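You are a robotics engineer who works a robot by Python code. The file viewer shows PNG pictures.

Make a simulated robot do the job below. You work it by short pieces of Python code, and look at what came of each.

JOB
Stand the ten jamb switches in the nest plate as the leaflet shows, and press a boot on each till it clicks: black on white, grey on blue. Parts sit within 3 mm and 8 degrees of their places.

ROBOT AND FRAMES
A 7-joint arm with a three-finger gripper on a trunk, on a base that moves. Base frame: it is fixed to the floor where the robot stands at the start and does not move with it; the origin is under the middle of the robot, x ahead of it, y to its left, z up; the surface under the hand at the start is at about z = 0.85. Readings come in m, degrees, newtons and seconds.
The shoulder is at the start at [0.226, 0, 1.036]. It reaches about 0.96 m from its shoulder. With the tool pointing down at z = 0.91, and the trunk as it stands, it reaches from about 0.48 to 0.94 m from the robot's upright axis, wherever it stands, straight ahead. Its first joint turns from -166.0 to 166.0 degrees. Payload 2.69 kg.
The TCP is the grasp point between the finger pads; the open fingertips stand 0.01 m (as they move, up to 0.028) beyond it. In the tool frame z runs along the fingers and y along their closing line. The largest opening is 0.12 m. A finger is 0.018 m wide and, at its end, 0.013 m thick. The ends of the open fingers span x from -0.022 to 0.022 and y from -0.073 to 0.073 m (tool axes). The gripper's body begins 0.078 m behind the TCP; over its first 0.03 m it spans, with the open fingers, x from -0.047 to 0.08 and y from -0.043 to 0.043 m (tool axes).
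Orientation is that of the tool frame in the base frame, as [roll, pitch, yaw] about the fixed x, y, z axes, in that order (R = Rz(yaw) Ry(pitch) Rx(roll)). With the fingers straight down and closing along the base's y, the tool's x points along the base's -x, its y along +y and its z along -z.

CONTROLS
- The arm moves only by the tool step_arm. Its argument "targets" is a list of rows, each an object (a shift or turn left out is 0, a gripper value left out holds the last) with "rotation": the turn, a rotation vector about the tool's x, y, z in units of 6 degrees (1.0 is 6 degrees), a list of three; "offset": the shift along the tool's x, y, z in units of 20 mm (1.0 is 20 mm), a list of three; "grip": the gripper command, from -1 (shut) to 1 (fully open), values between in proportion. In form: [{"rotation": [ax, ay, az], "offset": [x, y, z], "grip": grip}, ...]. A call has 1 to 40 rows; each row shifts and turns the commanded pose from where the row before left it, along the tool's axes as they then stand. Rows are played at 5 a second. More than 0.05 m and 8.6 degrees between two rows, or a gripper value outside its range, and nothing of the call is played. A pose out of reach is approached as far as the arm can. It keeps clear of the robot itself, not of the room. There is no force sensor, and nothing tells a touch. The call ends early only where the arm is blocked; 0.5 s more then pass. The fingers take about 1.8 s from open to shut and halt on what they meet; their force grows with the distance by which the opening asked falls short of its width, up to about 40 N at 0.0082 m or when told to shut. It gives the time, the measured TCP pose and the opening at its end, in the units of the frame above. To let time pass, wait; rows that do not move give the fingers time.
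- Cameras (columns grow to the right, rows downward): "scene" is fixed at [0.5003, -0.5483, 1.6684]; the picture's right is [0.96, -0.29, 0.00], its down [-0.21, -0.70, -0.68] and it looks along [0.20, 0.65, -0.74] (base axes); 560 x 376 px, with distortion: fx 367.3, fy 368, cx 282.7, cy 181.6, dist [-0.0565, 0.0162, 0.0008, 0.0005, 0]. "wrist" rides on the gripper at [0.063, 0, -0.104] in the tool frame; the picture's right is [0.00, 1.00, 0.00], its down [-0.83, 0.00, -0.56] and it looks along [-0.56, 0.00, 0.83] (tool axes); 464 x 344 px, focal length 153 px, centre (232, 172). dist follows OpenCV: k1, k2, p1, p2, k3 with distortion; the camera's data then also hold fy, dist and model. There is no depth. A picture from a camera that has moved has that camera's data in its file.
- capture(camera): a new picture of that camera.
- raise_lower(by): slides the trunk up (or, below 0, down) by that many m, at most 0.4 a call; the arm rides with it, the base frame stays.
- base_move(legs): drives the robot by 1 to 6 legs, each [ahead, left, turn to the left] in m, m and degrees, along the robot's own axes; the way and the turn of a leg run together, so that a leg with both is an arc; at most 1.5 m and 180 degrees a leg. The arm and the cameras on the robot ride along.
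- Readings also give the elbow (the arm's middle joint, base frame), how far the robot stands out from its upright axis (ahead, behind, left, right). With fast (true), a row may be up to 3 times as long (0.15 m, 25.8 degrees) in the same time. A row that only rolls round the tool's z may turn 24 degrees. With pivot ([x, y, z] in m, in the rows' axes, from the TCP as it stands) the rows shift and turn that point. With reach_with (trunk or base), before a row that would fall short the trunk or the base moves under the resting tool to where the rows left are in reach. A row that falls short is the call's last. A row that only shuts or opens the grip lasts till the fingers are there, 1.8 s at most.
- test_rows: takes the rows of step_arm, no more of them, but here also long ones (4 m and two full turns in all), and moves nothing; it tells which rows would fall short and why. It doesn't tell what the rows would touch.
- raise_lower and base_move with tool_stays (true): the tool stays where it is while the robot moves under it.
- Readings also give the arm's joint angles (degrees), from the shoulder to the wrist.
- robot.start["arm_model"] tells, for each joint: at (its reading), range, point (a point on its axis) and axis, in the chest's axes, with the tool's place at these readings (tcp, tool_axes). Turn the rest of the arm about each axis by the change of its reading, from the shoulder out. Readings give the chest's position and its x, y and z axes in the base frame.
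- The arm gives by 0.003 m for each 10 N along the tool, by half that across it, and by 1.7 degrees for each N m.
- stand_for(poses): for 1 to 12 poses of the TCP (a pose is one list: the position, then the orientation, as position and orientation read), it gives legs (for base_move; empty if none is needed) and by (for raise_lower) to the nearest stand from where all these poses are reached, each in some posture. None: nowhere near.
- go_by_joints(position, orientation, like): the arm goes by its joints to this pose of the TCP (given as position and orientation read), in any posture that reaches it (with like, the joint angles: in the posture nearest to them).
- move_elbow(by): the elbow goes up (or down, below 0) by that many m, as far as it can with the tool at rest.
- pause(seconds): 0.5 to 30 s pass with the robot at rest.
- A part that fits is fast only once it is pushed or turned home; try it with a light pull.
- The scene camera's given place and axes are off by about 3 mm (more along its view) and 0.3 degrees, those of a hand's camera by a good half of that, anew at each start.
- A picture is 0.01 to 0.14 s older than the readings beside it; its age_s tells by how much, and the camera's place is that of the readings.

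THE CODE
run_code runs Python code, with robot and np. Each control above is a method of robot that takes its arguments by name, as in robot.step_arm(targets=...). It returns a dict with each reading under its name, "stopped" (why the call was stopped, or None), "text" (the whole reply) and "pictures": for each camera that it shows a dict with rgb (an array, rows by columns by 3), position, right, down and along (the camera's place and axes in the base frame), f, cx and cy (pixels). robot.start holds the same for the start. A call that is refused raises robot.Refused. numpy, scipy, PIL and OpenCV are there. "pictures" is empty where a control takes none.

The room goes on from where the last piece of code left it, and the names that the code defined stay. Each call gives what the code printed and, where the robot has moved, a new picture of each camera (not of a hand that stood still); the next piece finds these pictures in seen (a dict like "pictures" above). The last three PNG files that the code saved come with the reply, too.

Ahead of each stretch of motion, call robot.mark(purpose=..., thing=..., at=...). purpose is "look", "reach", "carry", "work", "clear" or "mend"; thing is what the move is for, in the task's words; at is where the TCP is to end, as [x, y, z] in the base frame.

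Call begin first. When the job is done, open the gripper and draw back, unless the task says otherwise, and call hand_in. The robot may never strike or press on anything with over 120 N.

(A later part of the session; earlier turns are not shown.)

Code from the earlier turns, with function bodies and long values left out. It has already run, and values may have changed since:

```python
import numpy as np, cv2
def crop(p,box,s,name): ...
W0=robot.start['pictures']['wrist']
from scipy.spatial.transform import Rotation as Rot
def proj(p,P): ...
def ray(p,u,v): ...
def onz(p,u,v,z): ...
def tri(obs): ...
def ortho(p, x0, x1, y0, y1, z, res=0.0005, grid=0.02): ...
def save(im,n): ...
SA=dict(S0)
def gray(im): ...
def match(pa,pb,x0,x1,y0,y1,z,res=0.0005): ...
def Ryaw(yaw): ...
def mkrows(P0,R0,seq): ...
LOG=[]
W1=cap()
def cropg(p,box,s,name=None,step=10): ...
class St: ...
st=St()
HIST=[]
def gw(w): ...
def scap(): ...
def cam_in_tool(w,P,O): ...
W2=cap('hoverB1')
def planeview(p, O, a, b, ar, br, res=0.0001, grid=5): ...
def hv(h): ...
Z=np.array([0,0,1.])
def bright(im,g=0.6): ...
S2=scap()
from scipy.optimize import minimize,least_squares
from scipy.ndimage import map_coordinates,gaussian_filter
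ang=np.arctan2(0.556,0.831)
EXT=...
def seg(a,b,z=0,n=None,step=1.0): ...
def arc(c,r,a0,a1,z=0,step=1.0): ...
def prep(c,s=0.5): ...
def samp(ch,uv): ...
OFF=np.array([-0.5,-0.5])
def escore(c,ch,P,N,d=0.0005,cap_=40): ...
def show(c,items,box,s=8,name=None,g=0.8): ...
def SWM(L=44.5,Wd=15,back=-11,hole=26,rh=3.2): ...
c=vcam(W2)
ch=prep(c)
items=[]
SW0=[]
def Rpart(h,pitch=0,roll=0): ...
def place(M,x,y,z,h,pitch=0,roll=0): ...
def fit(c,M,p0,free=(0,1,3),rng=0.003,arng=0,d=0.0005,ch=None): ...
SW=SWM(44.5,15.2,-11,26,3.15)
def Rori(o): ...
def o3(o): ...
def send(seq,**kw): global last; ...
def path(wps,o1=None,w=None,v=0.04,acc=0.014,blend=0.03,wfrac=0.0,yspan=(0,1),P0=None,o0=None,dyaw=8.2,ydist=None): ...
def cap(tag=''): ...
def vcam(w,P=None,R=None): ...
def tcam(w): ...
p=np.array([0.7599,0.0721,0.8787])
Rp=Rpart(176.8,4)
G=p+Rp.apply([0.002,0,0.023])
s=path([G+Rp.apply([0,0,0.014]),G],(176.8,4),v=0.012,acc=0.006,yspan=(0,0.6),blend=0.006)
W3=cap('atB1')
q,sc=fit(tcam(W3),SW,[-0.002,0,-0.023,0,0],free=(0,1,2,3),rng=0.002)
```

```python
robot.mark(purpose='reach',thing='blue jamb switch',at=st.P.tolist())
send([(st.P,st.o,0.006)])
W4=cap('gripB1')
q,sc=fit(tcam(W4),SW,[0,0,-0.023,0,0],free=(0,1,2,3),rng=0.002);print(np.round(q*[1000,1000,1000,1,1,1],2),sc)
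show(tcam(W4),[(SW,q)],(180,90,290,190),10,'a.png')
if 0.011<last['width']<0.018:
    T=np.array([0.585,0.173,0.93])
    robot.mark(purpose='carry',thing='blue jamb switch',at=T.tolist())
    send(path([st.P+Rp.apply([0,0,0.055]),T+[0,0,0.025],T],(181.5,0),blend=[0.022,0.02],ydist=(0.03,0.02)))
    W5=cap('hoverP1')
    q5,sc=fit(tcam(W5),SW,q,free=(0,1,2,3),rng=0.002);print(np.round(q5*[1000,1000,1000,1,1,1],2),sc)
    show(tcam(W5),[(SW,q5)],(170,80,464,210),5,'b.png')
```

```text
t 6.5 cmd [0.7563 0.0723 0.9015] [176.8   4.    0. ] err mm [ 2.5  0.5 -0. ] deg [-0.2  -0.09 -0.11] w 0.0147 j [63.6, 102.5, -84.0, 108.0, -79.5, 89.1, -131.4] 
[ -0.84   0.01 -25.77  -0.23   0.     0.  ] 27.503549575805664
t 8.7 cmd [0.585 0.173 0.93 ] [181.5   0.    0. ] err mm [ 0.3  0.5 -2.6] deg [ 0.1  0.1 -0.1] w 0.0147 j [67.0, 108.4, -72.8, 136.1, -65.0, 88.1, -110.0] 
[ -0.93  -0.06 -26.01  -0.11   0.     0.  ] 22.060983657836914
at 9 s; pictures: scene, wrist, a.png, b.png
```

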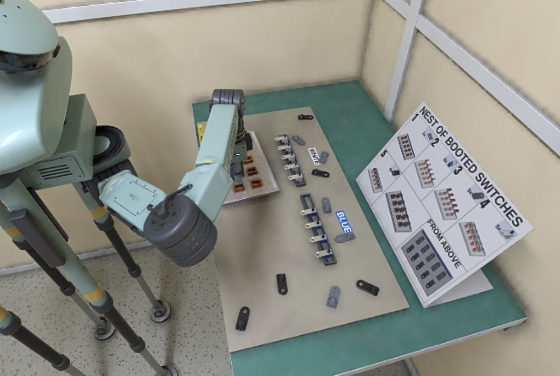

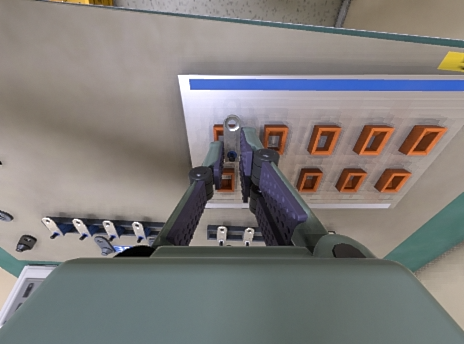

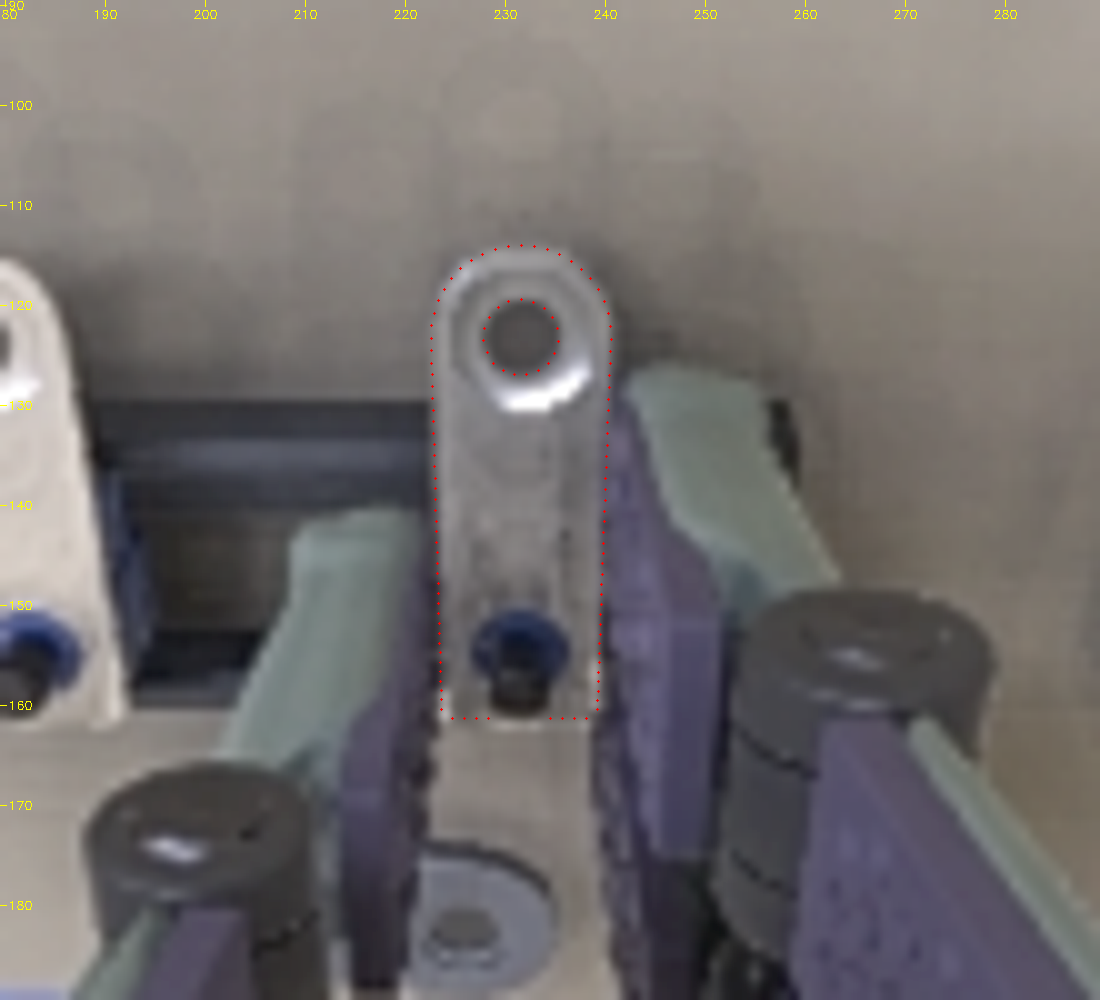

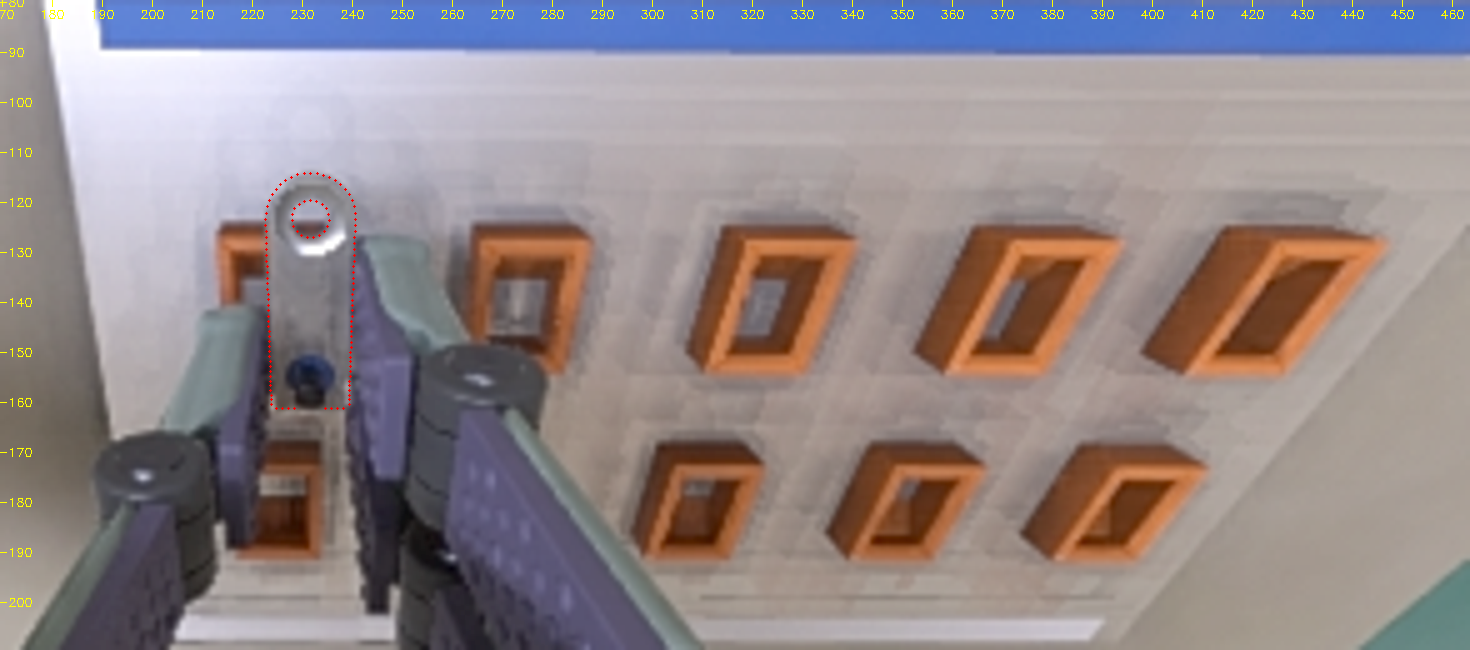

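```python
cropg(W5,(255,115,400,200),10,'a.png',5)
def rect(cx,cy,a,b,z=0,step=1.5,sides='NSEW',m=1.5):
    o=[]
    if 'N' in sides:o.append(seg((cx+a,cy-b+m),(cx+a,cy+b-m),z,step=step))
    if 'S' in sides:o.append(seg((cx-a,cy+b-m),(cx-a,cy-b+m),z,step=step))
    if 'W' in sides:o.append(seg((cx+a-m,cy+b),(cx-a+m,cy+b),z,step=step))
    if 'E' in sides:o.append(seg((cx-a+m,cy-b),(cx+a-m,cy-b),z,step=step))
    return np.vstack(o)
c5=vcam(W5)
save(ortho(c5,0.555,0.665,0.15,0.41,0.875,0.00018,0.01),'b.png')
for z in (0.870,0.873,0.876):
    print(z,[match(W5,p,0.56,0.66,0.26,0.40,z,0.00025) for p in (W0,W1,S2)])
print(W5['position'],c5['position'],W5['along'],c5['along'])
```

```text
0.87 [array([-1.25,  2.25,  0.81]), array([-1.75,  2.5 ,  0.85]), array([-4.5 , -2.  ,  0.73])]
0.873 [array([-1.  ,  1.5 ,  0.83]), array([-1.25,  2.5 ,  0.89]), array([-3.25, -2.25,  0.76])]
0.876 [array([-1.  ,  0.5 ,  0.83]), array([-0.75,  2.5 ,  0.91]), array([-2.25, -2.25,  0.79])]
[0.5225 0.172  1.0309] [0.52202159 0.17135085 1.034     ] [ 0.5556  0.0178 -0.8313] [ 0.5558937   0.01455659 -0.83112593]
at 9 s; pictures: a.png, b.png
```

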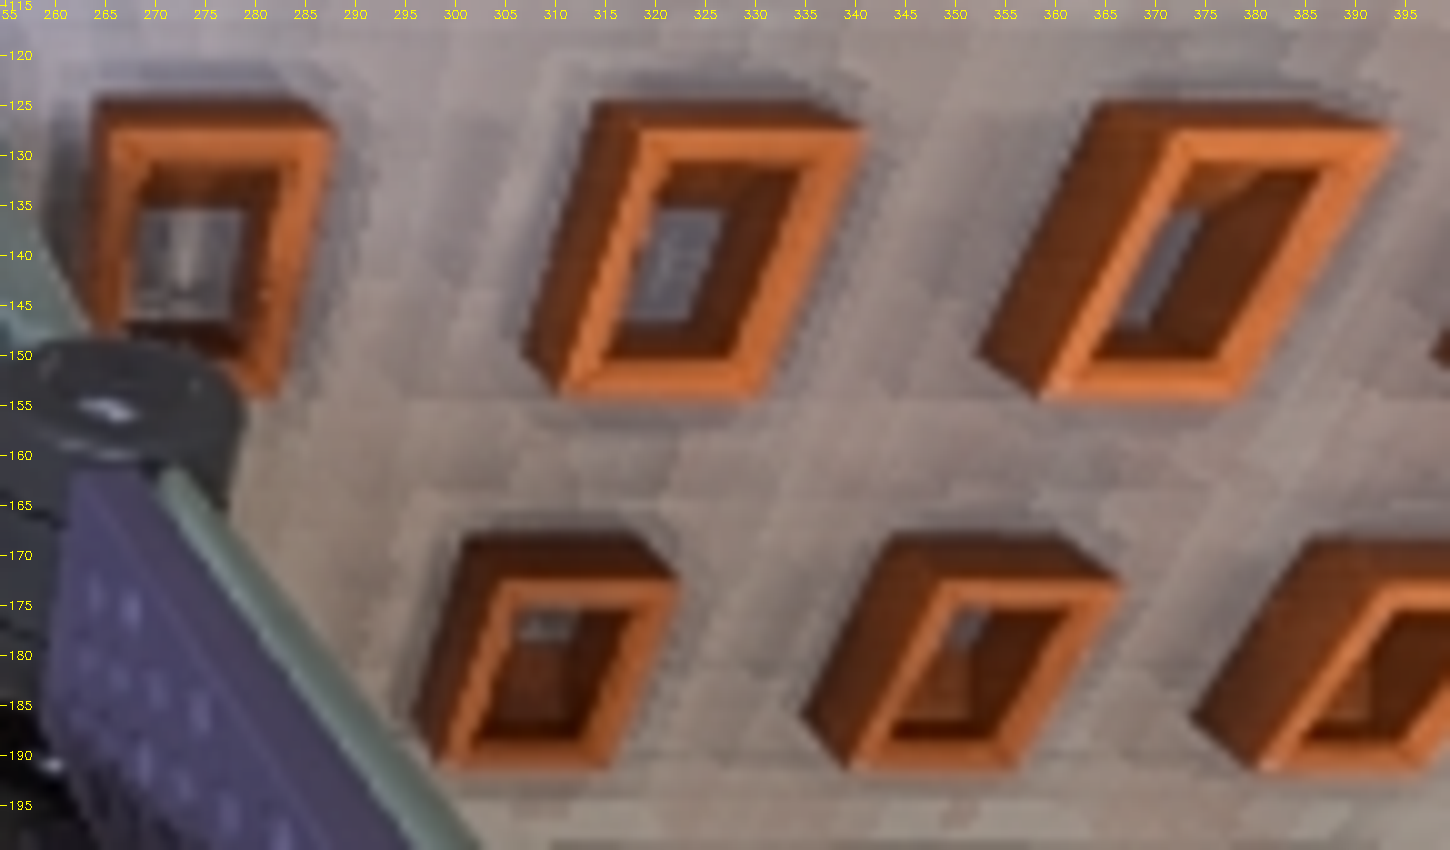

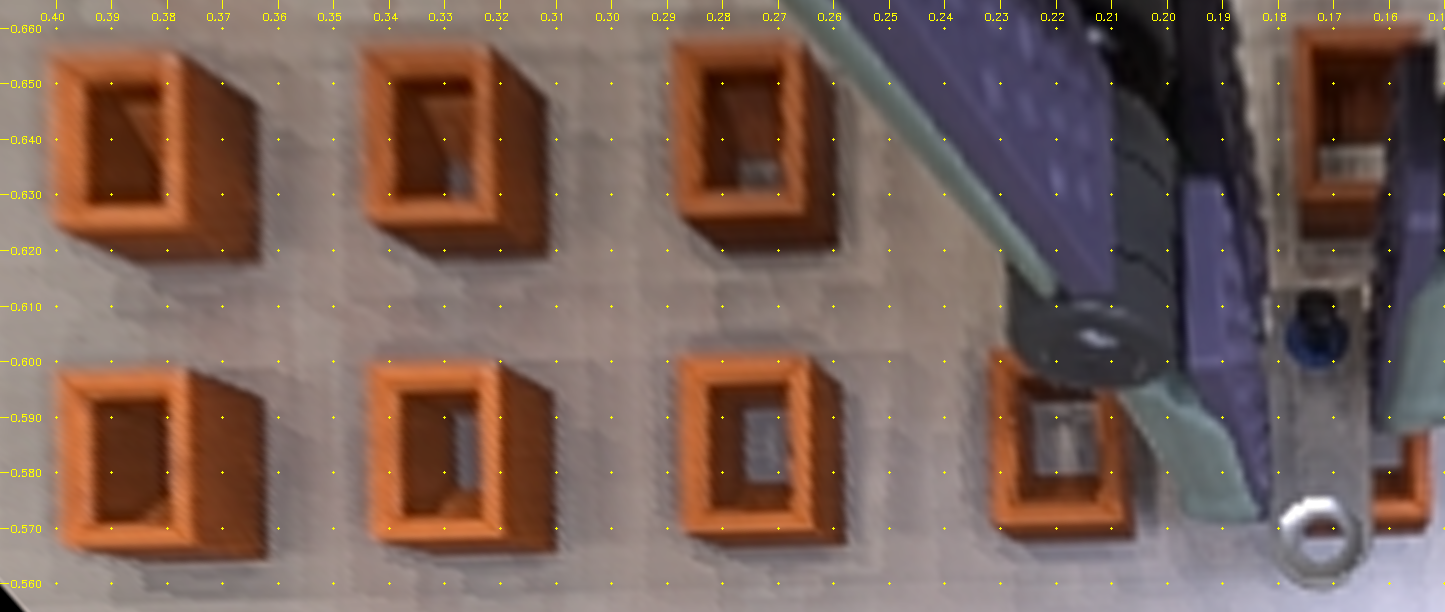

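```python
# nest frame: origin at rim centre of pocket 0 of the blue row, x toward the blue stripe (heading ~181.5), pockets run along -y
def pocketM(i,row,pitch=54,gap=54,a=15.3,b=11.3,ia=10.8,ib=6.8,Hh=12,dz=2.0,inner=True,base='NW',top='NSEW',insides='NSEW'):
    cx=-gap*row;cy=-pitch*i
    o=[rect(cx,cy,a,b,0,sides=top)]
    if inner:o.append(rect(cx,cy,ia,ib,-dz,sides=insides))
    if base:o.append(rect(cx,cy,a,b,-Hh,sides=base))
    return np.vstack(o)
vis5=[(1,0),(2,0),(3,0),(4,0),(2,1),(3,1),(4,1)]
def NM(q,vis=vis5,**k): return np.vstack([pocketM(i,r_,54,*q,insides='SE',**k) for i,r_ in vis])
ch5=prep(c5)
q0=[54,15.3,11.3,10.8,6.8,12,2.0]
p,s=fit(c5,NM(q0),[0.5850,0.1645,0.8793,181.3],free=(0,1,2,3),rng=0.002,ch=ch5);print(p,s)
p,s=fit(c5,NM(q0),p,free=(0,1,2,3,4,5),rng=0,ch=ch5);print(p,s)
sc=np.array([1e-3,1e-3,1e-3,0.3,0.3,0.3])
o=minimize(lambda x:-escore(c5,ch5,*place(NM(x[6:]),*(p+x[:6]*sc))),np.r_[np.zeros(6),q0],method='Powell',options={'xtol':1e-2,'ftol':1e-5})
pN=p+o.x[:6]*sc;qN=o.x[6:];print(pN,qN,-o.fun)
show(c5,[(NM(qN,[(i,r_) for i in range(5) for r_ in (0,1)]),pN)],(205,115,400,200),8,'a.png')
for nm,cc,vis in (('W0',W0,[(i,0) for i in range(5)]+[(2,1),(3,1),(4,1)]),('W1',W1,[(i,0) for i in range(5)]+[(2,1),(3,1),(4,1)]),('S2',S2,[(1,0),(2,0),(3,0),(4,0),(2,1),(3,1),(4,1)]),('W5',W5,vis5)):
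    M=NM(qN,vis)
    best=max([fit(cc,M,[pN[0],pN[1],z,pN[3]],free=(0,1,2,3),rng=0.005,d=0.001) for z in (0.872,0.877)],key=lambda t:t[1]);print(nm,best)
```

```text
[  0.58603382   0.16483931   0.88143795 181.21442248   0.           0.        ] 21.538715362548828
[  0.58550962   0.16470678   0.88215931 181.06529201   0.60304839   0.25609731] 21.86027717590332
[  0.5855364    0.16462823   0.88151182 181.22840314   0.19657875   0.238028  ] [54.95785726 14.9998878  11.17941942 11.25000298  7.5        10.80290183  1.27070504] 23.699837
W0 (array([  0.58891641,   0.17783109,   0.87049125, 181.47026149,   0.        ,   0.        ]), np.float64(22.083667755126953))
W1 (array([  0.58723402,   0.17414223,   0.87253308, 181.39708473,   0.        ,   0.        ]), np.float64(23.48767852783203))
S2 (array([  0.58608521,   0.18964389,   0.84966891, 180.9839972 ,   0.        ,   0.        ]), np.float64(16.517606735229492))
W5 (array([  0.58610852,   0.16600553,   0.87780043, 181.41181785,   0.        ,   0.        ]), np.float64(32.37392807006836))
at 9 s; pictures: a.png
```

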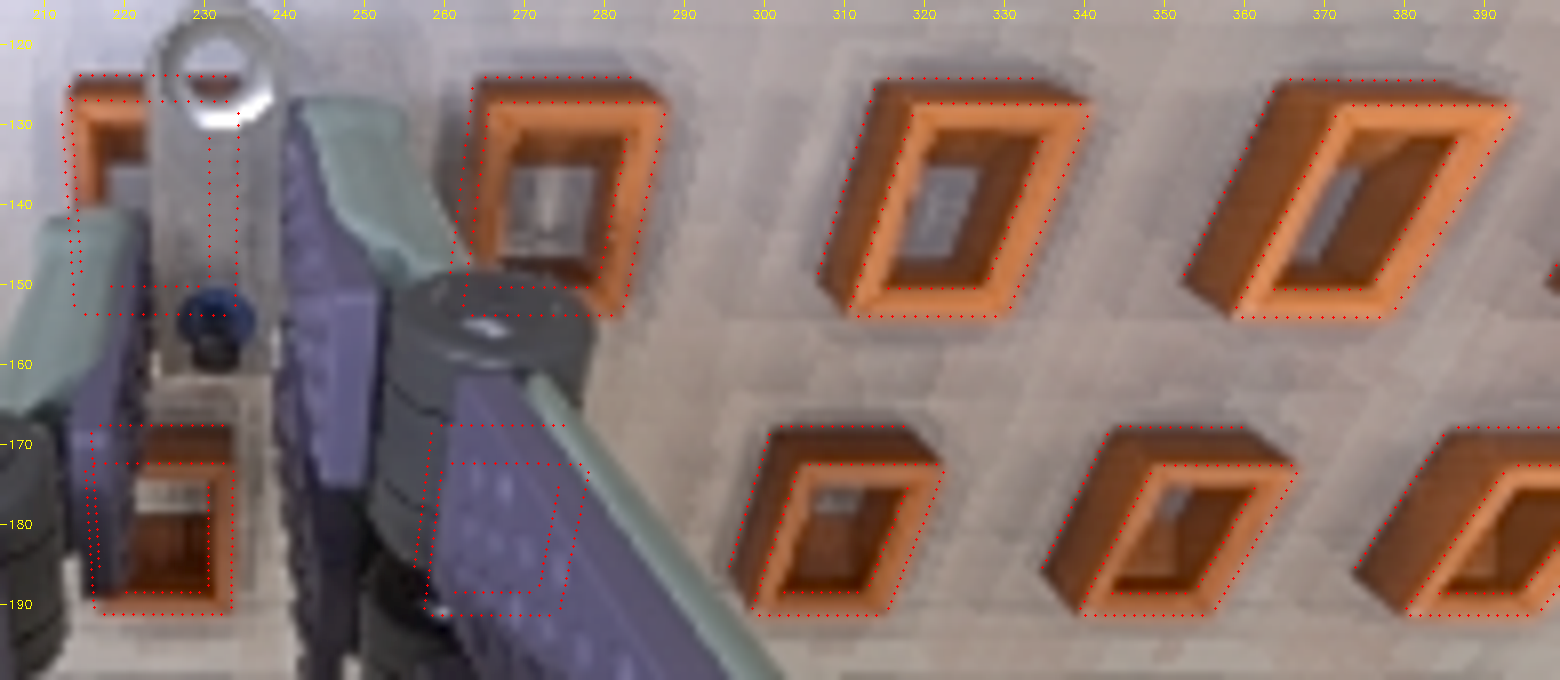

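```python
def edges(c,P,N,ch=None,rng=1.6,thr=6):
    # sub-pixel edge search along the picture normals
    ch=ch or prep(c);uv=proj(c,P)+OFF
    T=np.cross(N,[0,0,1.]);t=proj(c,P+T*1e-4)+OFF-uv;t/=np.linalg.norm(t,axis=1)[:,None];n=np.c_[t[:,1],-t[:,0]]
    s=np.arange(-rng,rng+1e-6,0.1)
    def S(o):
        pts=(uv[:,None]+n[:,None]*(s[None,:,None]+o)).reshape(-1,2);return samp(ch,pts).reshape(len(uv),len(s),3)
    g=np.linalg.norm(S(0.4)-S(-0.4),axis=2);k=g.argmax(1);gm=g.max(1)
    ok=(k>0)&(k<len(s)-1)&(gm>thr)&(uv[:,0]>2)&(uv[:,0]<c['rgb'].shape[1]-3)&(uv[:,1]>2)&(uv[:,1]<c['rgb'].shape[0]-3)
    return uv+n*s[k][:,None],n,ok
def refine(c,Mf,p,q=(),free=(0,1,2,3),its=3,rng=1.6,ch=None,prior=None,thr=6):
    ch=ch or prep(c);p=np.array(list(p)+[0]*(6-len(p)),float);q=np.array(q,float);fr=list(free);sc=np.array([1e-3,1e-3,1e-3,1,1,1])
    MF=Mf if callable(Mf) else (lambda q:Mf)
    p00=p.copy()
    for it in range(its):
        e,n,ok=edges(c,*place(MF(q),*p),ch=ch,rng=rng,thr=thr)
        def res(x):
            pp=p.copy();pp[fr]+=x[:len(fr)]*sc[fr]
            r_=(((proj(c,place(MF(q+x[len(fr):]),*pp)[0])+OFF-e)*n).sum(1))[ok]
            return np.r_[r_,1e-3*x]
        o=least_squares(res,np.zeros(len(fr)+len(q)),loss='cauchy',f_scale=0.25,diff_step=None)
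        p[fr]+=o.x[:len(fr)]*sc[fr];q=q+o.x[len(fr):]
    return p,q,(np.median(np.abs(o.fun)),ok.mean())
def rectn(cx,cy,a,b,z,sides,na=12,nb=8,m=2):
    o=[]
    if 'N' in sides:o.append(seg((cx+a,cy-b+m),(cx+a,cy+b-m),z,n=nb))
    if 'S' in sides:o.append(seg((cx-a,cy+b-m),(cx-a,cy-b+m),z,n=nb))
    if 'W' in sides:o.append(seg((cx+a-m,cy+b),(cx-a+m,cy+b),z,n=na))
    if 'E' in sides:o.append(seg((cx-a+m,cy-b),(cx+a-m,cy-b),z,n=na))
    return o
PITCH=52.5
def NM2(q,vis,top='NSEW',base='NW',ins='SE'):
    gap,a,b,ia,ib,Hh=q;o=[]
    for i,r_ in vis:
        o+=rectn(-gap*r_,-PITCH*i,a,b,0,top)+rectn(-gap*r_,-PITCH*i,ia,ib,-1.5,ins)+rectn(-gap*r_,-PITCH*i,a,b,-Hh,base)
    return np.vstack(o)
visA=[(2,0),(3,0),(4,0),(2,1),(3,1),(4,1)]
MfA=lambda q:np.vstack([NM2(q,visA),NM2(q,[(1,0)],'NE','N','E'),NM2(q,[(0,0)],'W','',''),NM2(q,[(0,1)],'SE','N','SE')])
p,q,s=refine(W5,MfA,[0.5843,0.1662,0.882,181.4],[53.3,14.6,10.9,10.9,7.2,10.5],free=(0,1,2,3,4,5));print(p,q,s)
show(W5,[(MfA(q),p)],(205,115,400,200),8,'a.png');qN=q
p,_,s=refine(W5,MfA(qN),p*[1,1,1,1,0,0]);print('W5',p,s)
for nm,cc,vis in (('W0',W0,[(i,0) for i in range(5)]+[(2,1),(3,1),(4,1)]),('W1',W1,[(i,0) for i in range(5)]+[(2,1),(3,1),(4,1)])):
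    M=NM2(qN,vis,'NSE','W','')
    p_,_=fit(cc,M,[0.585,0.168,0.882,181.4],free=(0,1,2,3),rng=0.004,d=0.001);print(nm,refine(cc,M,p_,rng=1.0))
def rackM(idx,pitch=45):
    o=[]
    for i in idx:
        M=SW.copy();P,N=place(M,0,0,0,0,4);o.append(np.c_[P*1000+[0,pitch*i,0],N[:,:2]])
    return np.vstack(o)
for nm,cc,idx in (('W0',W0,[1,2,3,4]),('W1',W1,range(5)),('W2',W2,[0,2,3,4]),('W3',W3,range(5)),('SA',SA,range(5))):
    p_,_=fit(cc,rackM(idx),[0.76,0.072,0.877,176.7],free=(0,1,2,3),rng=0.005,d=0.001);print(nm,refine(cc,rackM(idx),p_,rng=1.0),cc['position'])
```

```text
[  0.58493358   0.16644549   0.88146338 181.5659857   -0.01623015  -0.11102244] [53.82154674 14.83708827 10.93709331 11.06226946  7.37414322 10.61862508] (np.float64(0.09937725634815404), np.float64(0.9155172413793103))
W5 [  0.58478619   0.16635861   0.88188275 181.53375723  -0.          -0.        ] (np.float64(0.10003156683959813), np.float64(0.9120689655172414))
W0 (array([  0.58101935,   0.16968593,   0.88024922, 181.47930448,   0.        ,   0.        ]), array([], dtype=float64), (np.float64(0.1115008309825326), np.float64(0.696875)))
W1 (array([  0.5815938 ,   0.16982414,   0.88195928, 181.50208835,   0.        ,   0.        ]), array([], dtype=float64), (np.float64(0.11091944628733091), np.float64(0.690625)))
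W0 (array([  0.76052155,   0.07119799,   0.87893138, 176.88277291,   0.        ,   0.        ]), array([], dtype=float64), (np.float64(0.1987700987454749), np.float64(0.8831967213114754))) [ 0.4383 -0.1551  1.2283]
W1 (array([  0.76045071,   0.07322103,   0.88002216, 177.11000706,   0.        ,   0.        ]), array([], dtype=float64), (np.float64(0.19992347545616357), np.float64(0.9))) [ 0.4902 -0.011   1.2298]
W2 (array([  0.76047395,   0.07263132,   0.87703631, 177.16392009,   0.        ,   0.        ]), array([], dtype=float64), (np.float64(0.10485731290120728), np.float64(0.9487704918032787))) [0.6929 0.0706 1.0303]
W3 (array([  0.76075842,   0.07281645,   0.87944018, 177.11350084,   0.        ,   0.        ]), array([], dtype=float64), (np.float64(0.10772384909780289), np.float64(0.9016393442622951))) [0.689  0.0773 1.0012]
SA (array([  0.76006465,   0.06818982,   0.87431674, 176.90913091,   0.        ,   0.        ]), array([], dtype=float64), (np.float64(0.1958258012694235), np.float64(0.9081967213114754))) [ 0.5003 -0.5483  1.6684]
at 9 s; pictures: a.png
```

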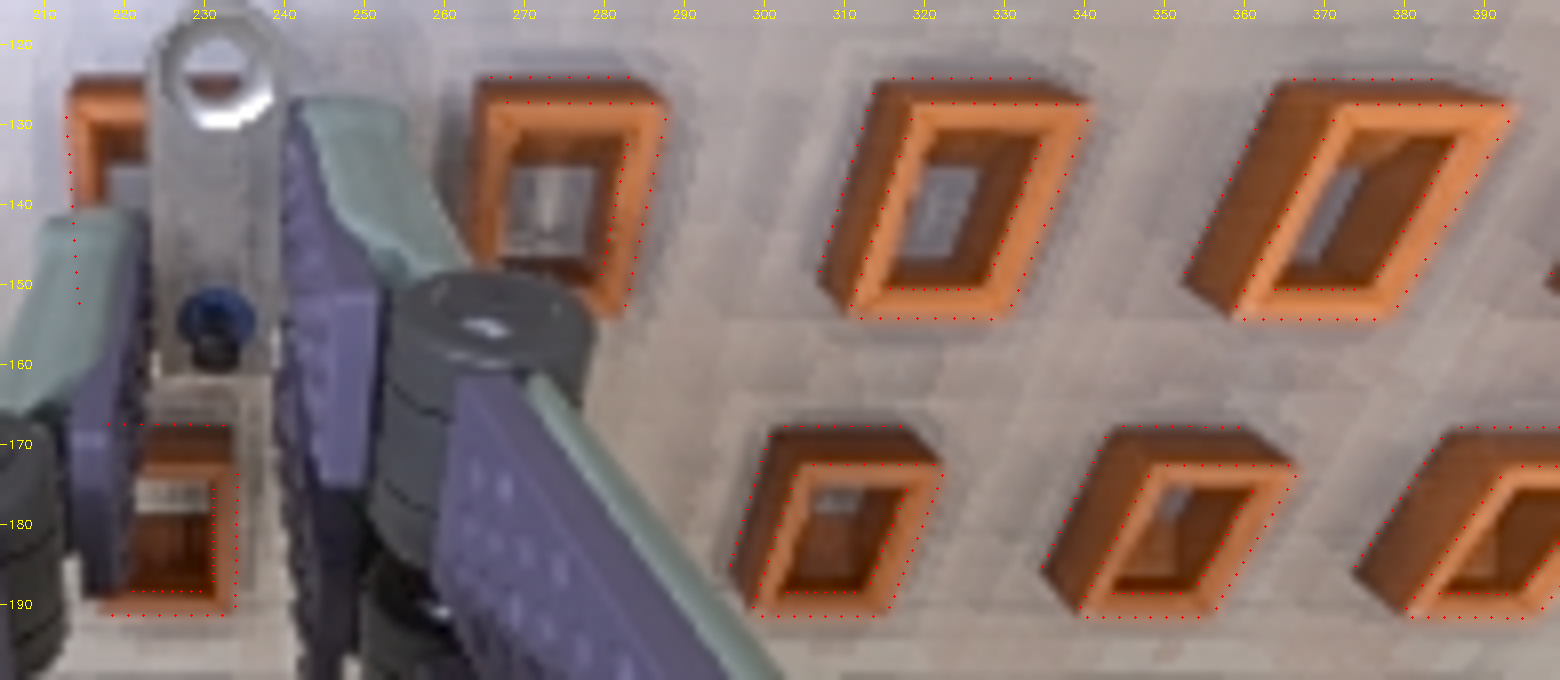

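```python
GAP=53.8
def orange(c,P):
    uv=proj(c,P)+OFF;im=c['rgb'].astype(np.float32)
    col=np.stack([map_coordinates(im[...,k],[uv[:,1],uv[:,0]],order=1,mode='constant') for k in range(3)],1)
    return (col[:,0]>1.45*col[:,1])&(col[:,0]>1.9*col[:,2])&(col[:,0]>45)
def nestM(c,p,maxd=0.19):
    # edges that face the camera and are seen in orange
    gap,a,b,ia,ib,Hh=qN;R=Rpart(*p[3:6]);C=R.inv().apply(c['position']-p[:3])*1000;o=[]
    for i in range(5):
        for r_ in (0,1):
            cx,cy=-gap*r_,-PITCH*i
            if abs(C[1]-cy)>maxd*1000: continue
            face=('N' if C[0]>cx+a else '')+('S' if C[0]<cx-a else '')+('W' if C[1]>cy+b+15 else '')+('E' if C[1]<cy-b-15 else '')
            far=('S' if C[0]>cx else 'N')+('E' if C[1]>cy-ib else '')+('W' if C[1]<cy+ib else '')
            o+=rectn(cx,cy,a,b,0,'NSEW')+rectn(cx,cy,a,b,-Hh,face)
            ii=rectn(cx,cy,ia,ib,-1.5,far)
            for m in ii: m[:,3:5]*=-1
            o+=ii
    M=np.vstack(o);P,N=place(M,*p)
    return M[orange(c,P-N*0.0016)]
def locnest(c,p0,rng=0.003,free=(0,1,2,3)):
    p0=np.array(list(p0)+[0]*(6-len(p0)),float);ch=prep(c)
    Mall=NM2(qN,[(i,r_) for i in range(5) for r_ in (0,1)],'NSEW','','')
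    best=(-1,None)
    for dz in (-0.002,0,0.002):
      for dx in np.arange(-rng,rng+1e-6,0.001):
        for dy in np.arange(-rng,rng+1e-6,0.001):
            p=p0+[dx,dy,dz,0,0,0];P,N=place(Mall,*p);s=(orange(c,P-N*0.0012)).sum()-0.9*(orange(c,P+N*0.0012)).sum()+escore(c,ch,P,N,0.0008)*20
            if s>best[0]:best=(s,p)
    p=best[1]
    for rr in (2.0,1.2):
        M=nestM(c,p);p,_,s=refine(c,M,p,free=free,ch=ch,rng=rr,its=2)
    return p,M,s
def pocket(p,i,row): return p[:3]+Rpart(*p[3:6]).apply([-GAP*row/1000,-PITCH*i/1000,0])
c=vcam(W5);pN,M,s=locnest(c,[0.5845,0.165,0.885,181.4]);print(pN,s,len(M))
q5,_,s=refine(tcam(W5),SW,[0,0,-0.0227,0],free=(0,1,3));print(q5*[1000,1000,1000,1,1,1],s)
S5=scap();print('nest shift',match(SA,S5,0.67,0.70,0.12,0.25,0.867,0.00025))
HSW=0.0188
def tcp_for(target,h,q):
    # tool pose that puts the held part (pose q in the hand) at target with heading h
    yaw=h-q[3];return target-Rpart(yaw).apply(q[:3]),yaw
T,yaw=tcp_for(pocket(pN,0,0)+[0,0,HSW+0.002],pN[3],q5);print(T,yaw)
robot.mark(purpose='carry',thing='blue jamb switch',at=T.tolist())
send(path([T],(yaw,0),v=0.008,acc=0.005))
W6=cap('rimP1');c=vcam(W6);pN,M,s=locnest(c,pN,0.002);print(pN,s,len(M))
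T,yaw=tcp_for(pocket(pN,0,0)+[0,0,HSW+0.002],pN[3],q5);print((T-st.P)*1000,yaw)
show(c,[(M,pN)],(180,100,380,205),7,'a.png')
```

```text
[  0.58445359   0.16535132   0.88461063 181.35079487   0.           0.        ] (np.float64(0.10047425404779059), np.float64(0.9376443418013857)) 433
[ -0.12925162  -0.26686305 -22.7         -0.0648673    0.           0.        ] (np.float64(0.30150259215190994), np.float64(0.860655737704918))
nest shift [ 0.5  -0.75  0.86]
[0.58433098 0.16508134 0.92811063] 181.41566217141445
t 9.6 cmd [0.5843 0.1651 0.9281] [181.4   0.    0. ] err mm [ 0.1 -0.9 -0.4] deg [ 0.1   0.1  -0.02] w 0.0147 j [68.4, 107.8, -72.7, 136.2, -65.3, 88.5, -111.2] 
[  0.5834555    0.16596939   0.8834466  181.30299816   0.           0.        ] (np.float64(0.10068127534388133), np.float64(0.9213973799126638)) 458
[-0.99832146  0.61817064 -1.1640306 ] 181.36786546412964
at 10 s; pictures: scene, wrist, a.png
```

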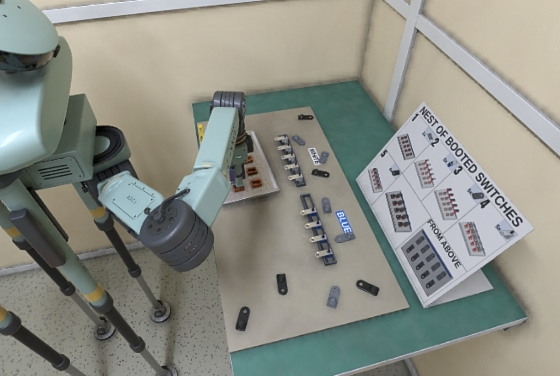

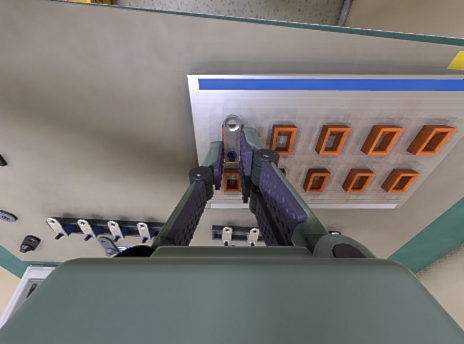

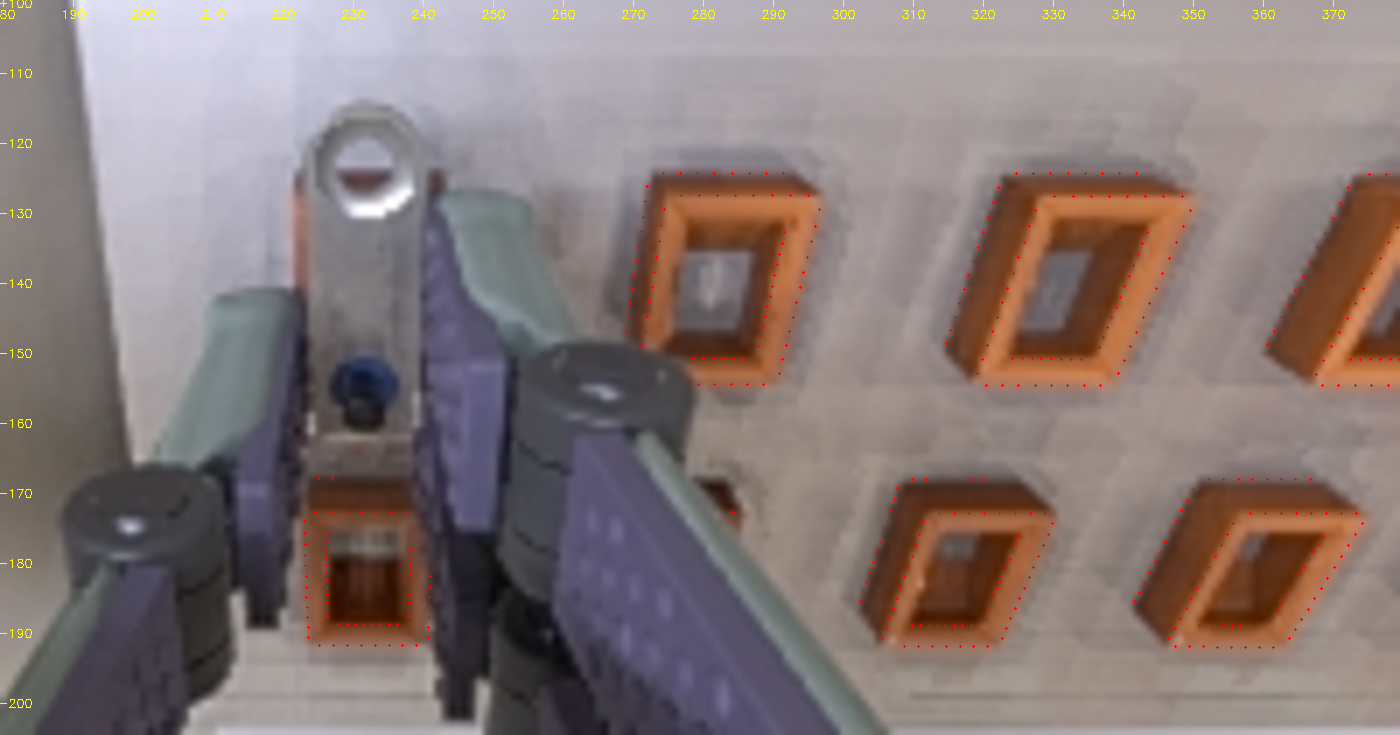

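```python
DEPTH=0.0106
T2=T+[0,0,-0.002-DEPTH-0.0005]
robot.mark(purpose='carry',thing='blue jamb switch',at=T2.tolist())
send(path([T+[0,0,-0.001],T2],(yaw,0),v=0.004,acc=0.004,blend=0.001))
W7=cap('inP1');c=vcam(W7);pN7,M,s=locnest(c,pN,0.002);print(pN7,s,len(M))
q7,_,s=refine(tcam(W7),SW,q5,free=(0,1,3));print(q7*[1000,1000,1000,1,1,1],s)
print('flange rel pocket',(st.P+Rpart(st.o[0]).apply(q7[:3])-pocket(pN7,0,0))*1000)
save(np.hstack([cropg(W6,(195,100,275,200),9),cropg(W7,(195,100,275,200),9)]),'a.png')
```

```text
t 11.1 cmd [0.5833 0.1657 0.9138] [181.4   0.    0. ] err mm [-1.5  0.6  7.2] deg [0.1  0.1  0.23] w 0.0147 j [68.3, 107.4, -73.7, 136.9, -66.3, 87.9, -110.7] 
[  0.58511269   0.16547928   0.87579588 181.06201817   0.           0.        ] (np.float64(0.10786713761894824), np.float64(0.9067245119305857)) 461
[  0.60605352  -0.01113023 -22.7          0.06434774   0.           0.        ] (np.float64(0.2811406070030492), np.float64(0.7950819672131147))
flange rel pocket [-2.38618358  0.21689593 15.35071593]
at 11 s; pictures: scene, wrist, a.png
```

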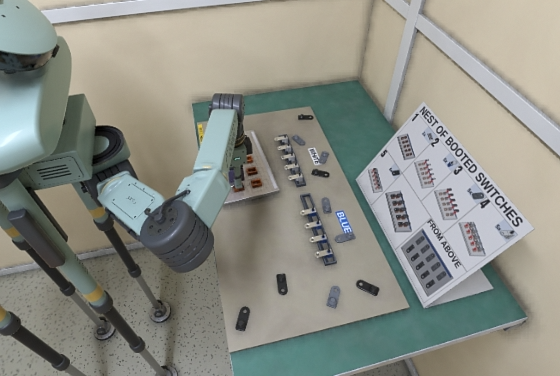

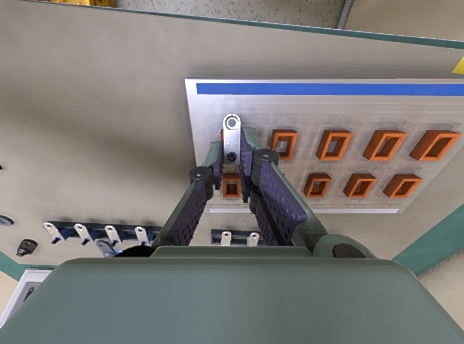

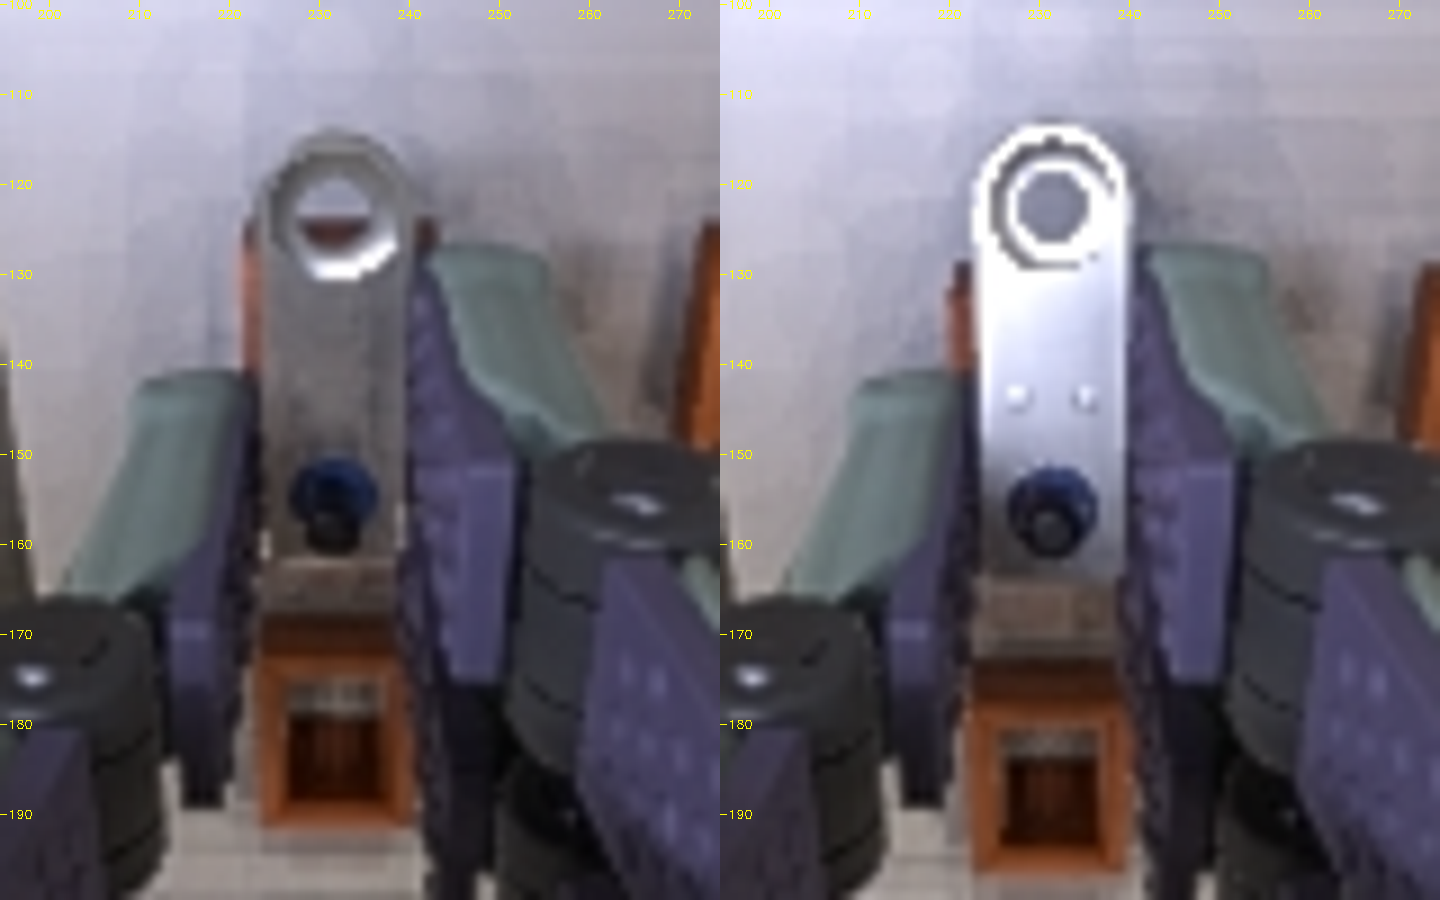

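```python
U=np.array([0.5825,0.1657,0.9290])
robot.mark(purpose='mend',thing='blue jamb switch',at=U.tolist())
send(path([U],v=0.008,acc=0.005))
W8=cap('mendP1');c=vcam(W8);pN8,M,s=locnest(c,pN,0.002);print(pN8,s,len(M))
# plunger model from the rack pictures
c3=vcam(W3);ch3=prep(c3)
ps=[refine(c3,SW,[*(np.array([0.7581,0.0722,0.8788])+hv(267)*0.045*i),177,4],free=(0,1,3),ch=ch3)[0] for i in range(5)];print(np.round(ps,4))
cropg(W3,(15,110,200,175),8,'b.png',5)
save(np.hstack([cropg(W6,(195,100,275,200),9),cropg(W8,(195,100,275,200),9)]),'a.png')
```

```text
t 11.9 cmd [0.5825 0.1657 0.929 ] [181.4   0.    0. ] err mm [3.2 1.1 0.6] deg [0.1  0.1  0.23] w 0.0147 j [68.2, 107.8, -72.3, 136.1, -65.1, 88.8, -111.0] 
[  0.58172012   0.16525418   0.88186276 181.08735114   0.           0.        ] (np.float64(0.10666034573469167), np.float64(0.9211087420042644)) 469
[[  0.758    0.0721   0.8788 177.0451   4.       0.    ]
 [  0.7556   0.0271   0.8788 176.858    4.       0.    ]
 [  0.7531  -0.0175   0.8788 177.4072   4.       0.    ]
 [  0.7507  -0.0619   0.8788 178.2642   4.       0.    ]
 [  0.7483  -0.1061   0.8788 178.8919   4.       0.    ]]
at 12 s; pictures: scene, wrist, b.png, a.png
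```

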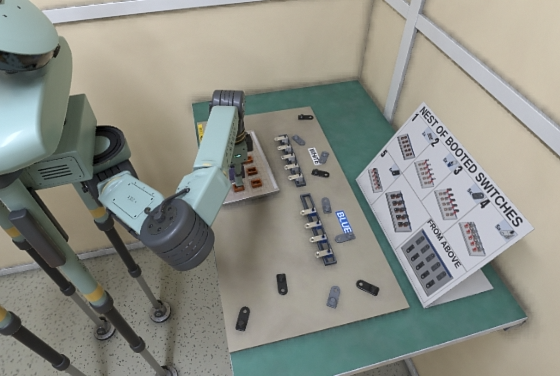

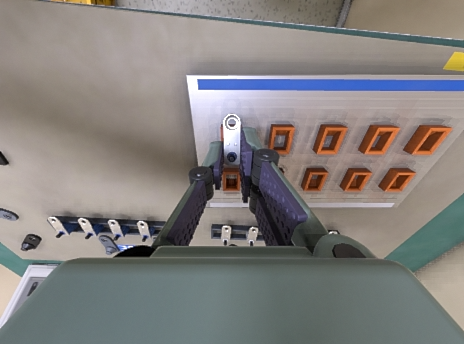

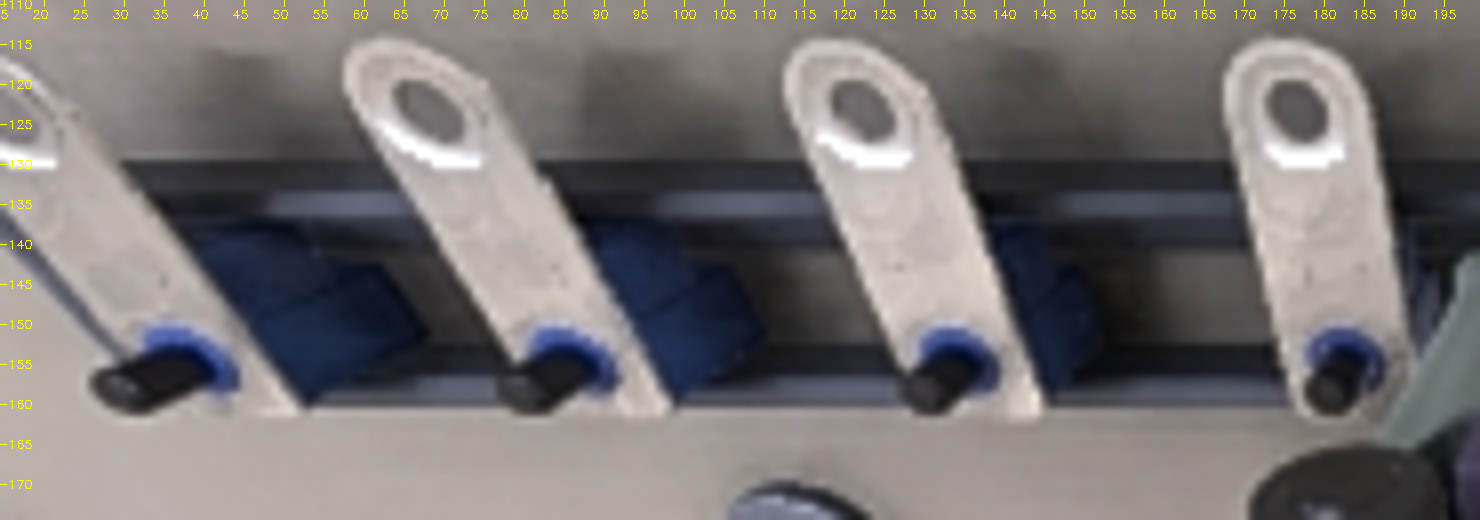

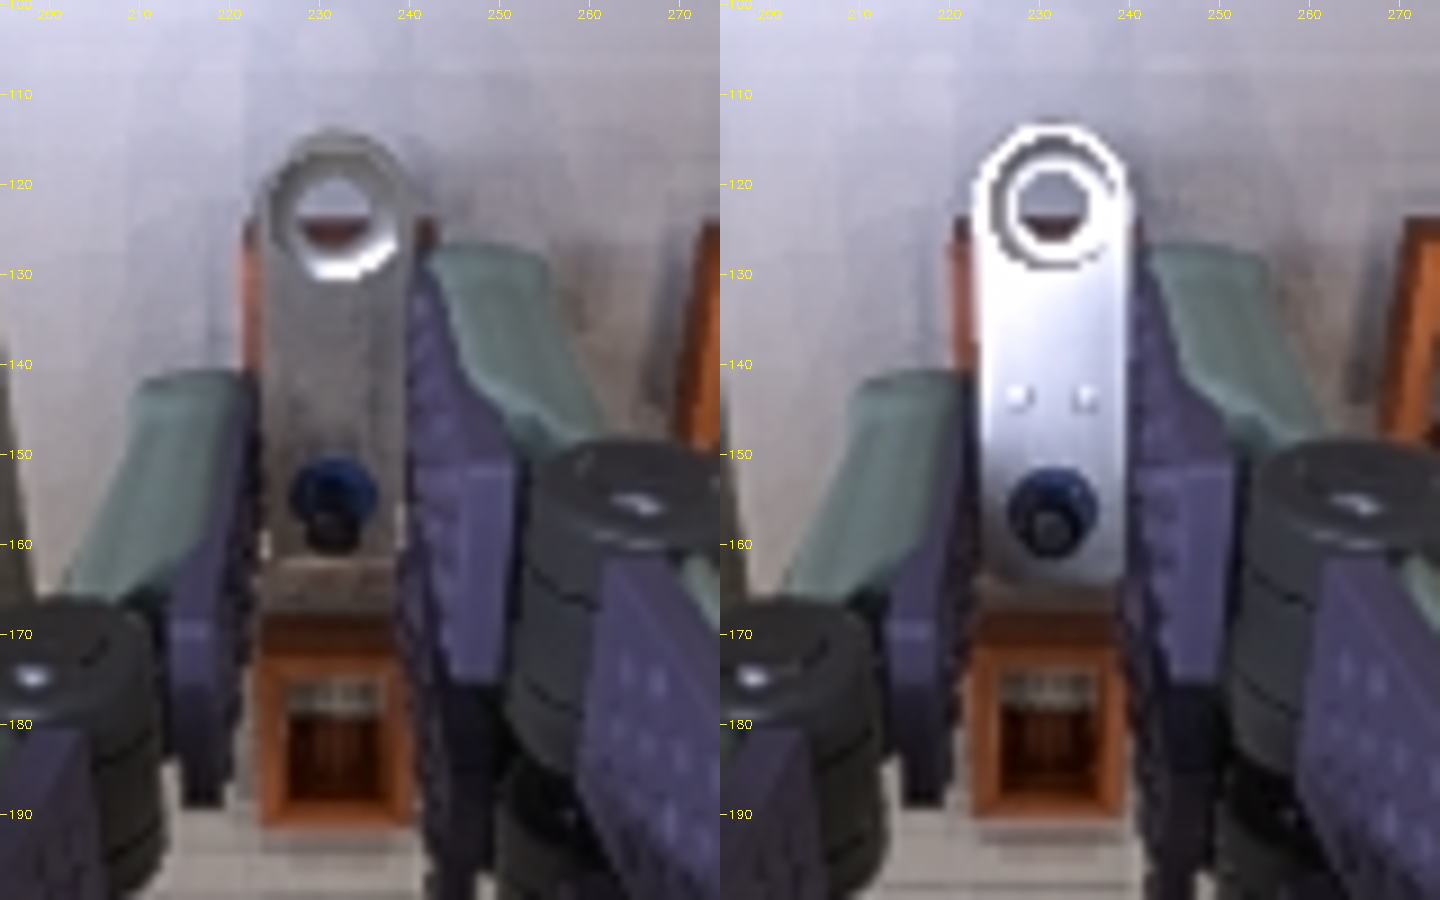

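```python
for w in (W8,seen['wrist'],cap('x')):
    w=dict(w);w['cmdP']=st.P;w['o']=st.o
    print(locnest(vcam(w),pN8,0.001)[0],w['position'],w['age_s'])
print(last['text'])
# plunger geometry by triangulating the same point on several rack switches
def loc_pt(obs):
    A=np.zeros((3,3));b=np.zeros(3)
    for p,(u,v) in obs:
        R=Rpart(*p[3:6]);d=R.inv().apply(ray(c3,u+.5,v+.5));o=R.inv().apply(c3['position']-p[:3]);M=np.eye(3)-np.outer(d,d);A+=M;b+=M@o
    return np.linalg.solve(A,b)*1000
p0=ps[0];pr=[np.r_[np.array([0.758,0.0721,0.8788])+hv(267)*0.045*i,177,4,0] for i in range(5)]
print('top',loc_pt(zip(pr,[(231.4,158.4),(180.7,158.1),(130.4,158),(80,157.8),(30,157.6)])))
print('collar',loc_pt(zip(pr,[(231.3,154.7),(182.5,154.5),(134.3,154.5),(86.3,154.4),(38.5,154.4)])))
print('hole',loc_pt(zip(pr,[(231.2,123.4),(176.6,123.4),(122.2,123.3),(68.2,123.4)])))
for nm,pts in (('back bottom',[(152.8,151.3),(110.5,151.2),(68,151.2)]),('front bottom',[(149.5,143),(105.5,142.8),(62,142.8)]),('short front',[(144,137.7),(97.5,137.5),(52,137.6)]),('back top',[(146,158.8),(99,159.5),(53,160)])):
    print(nm,loc_pt(zip(pr[2:],pts)))
ims=[bright(planeview(c3,pr[i][:3]+Rpart(177,4).apply([0,-0.0068,0]),Rpart(177,4).apply([1,0,0]),Rpart(177,4).apply([0,0,1]),(-18,18),(-24,6),0.00005,2),0.45) for i in (3,4)]
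save(np.hstack(ims),'a.png')
```

```text
[  0.58172238   0.16524747   0.88187164 181.0901248    0.           0.        ] [0.5218 0.1659 1.0338] 0.034
[  0.58172071   0.16525761   0.8818625  181.08730549   0.           0.        ] [0.5218 0.1659 1.0338] 0.034
[  0.58171588   0.16522763   0.88189066 181.08713365   0.           0.        ] [0.5218 0.1659 1.0338] 0.034
clock: 11.9
position: [0.5857, 0.1668, 0.9296]
orientation: [179.9, -0.1, -178.4]
width: 0.0147
joint angles: [68.2, 107.8, -72.3, 136.1, -65.1, 88.8, -111.0]
elbow: [0.4319, -0.162, 1.1581]
joints allow a turn about the tool's z of: [60.0, -70.0]
trunk travel left (down, up): [-0.613, 0.0]
robot x, y, heading: [0.0512, 0.1424, -0.4]
stands out: [0.581, 0.306, 0.306, 0.37]
chest position: [0.1763, 0.1401, 1.0371]
chest axes: [[1.0, 0.0001, 0.0], [-0.0001, 1.0, 0.0], [0.0, 0.0, 1.0]]
top [-2.26927425  0.0879911   6.9016022 ]
collar [-2.4995848   0.31548206 -0.24341643]
hole [26.24060008  0.12427986 -0.26970021]
back bottom [ -8.54899038  -6.70126608 -19.61729176]
front bottom [  0.85225645  -5.8543813  -19.8139289 ]
short front [  8.23583691  -4.63243917 -15.41025041]
back top [-8.58609152 -7.61894493 -1.94786908]
at 12 s; pictures: a.png
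```

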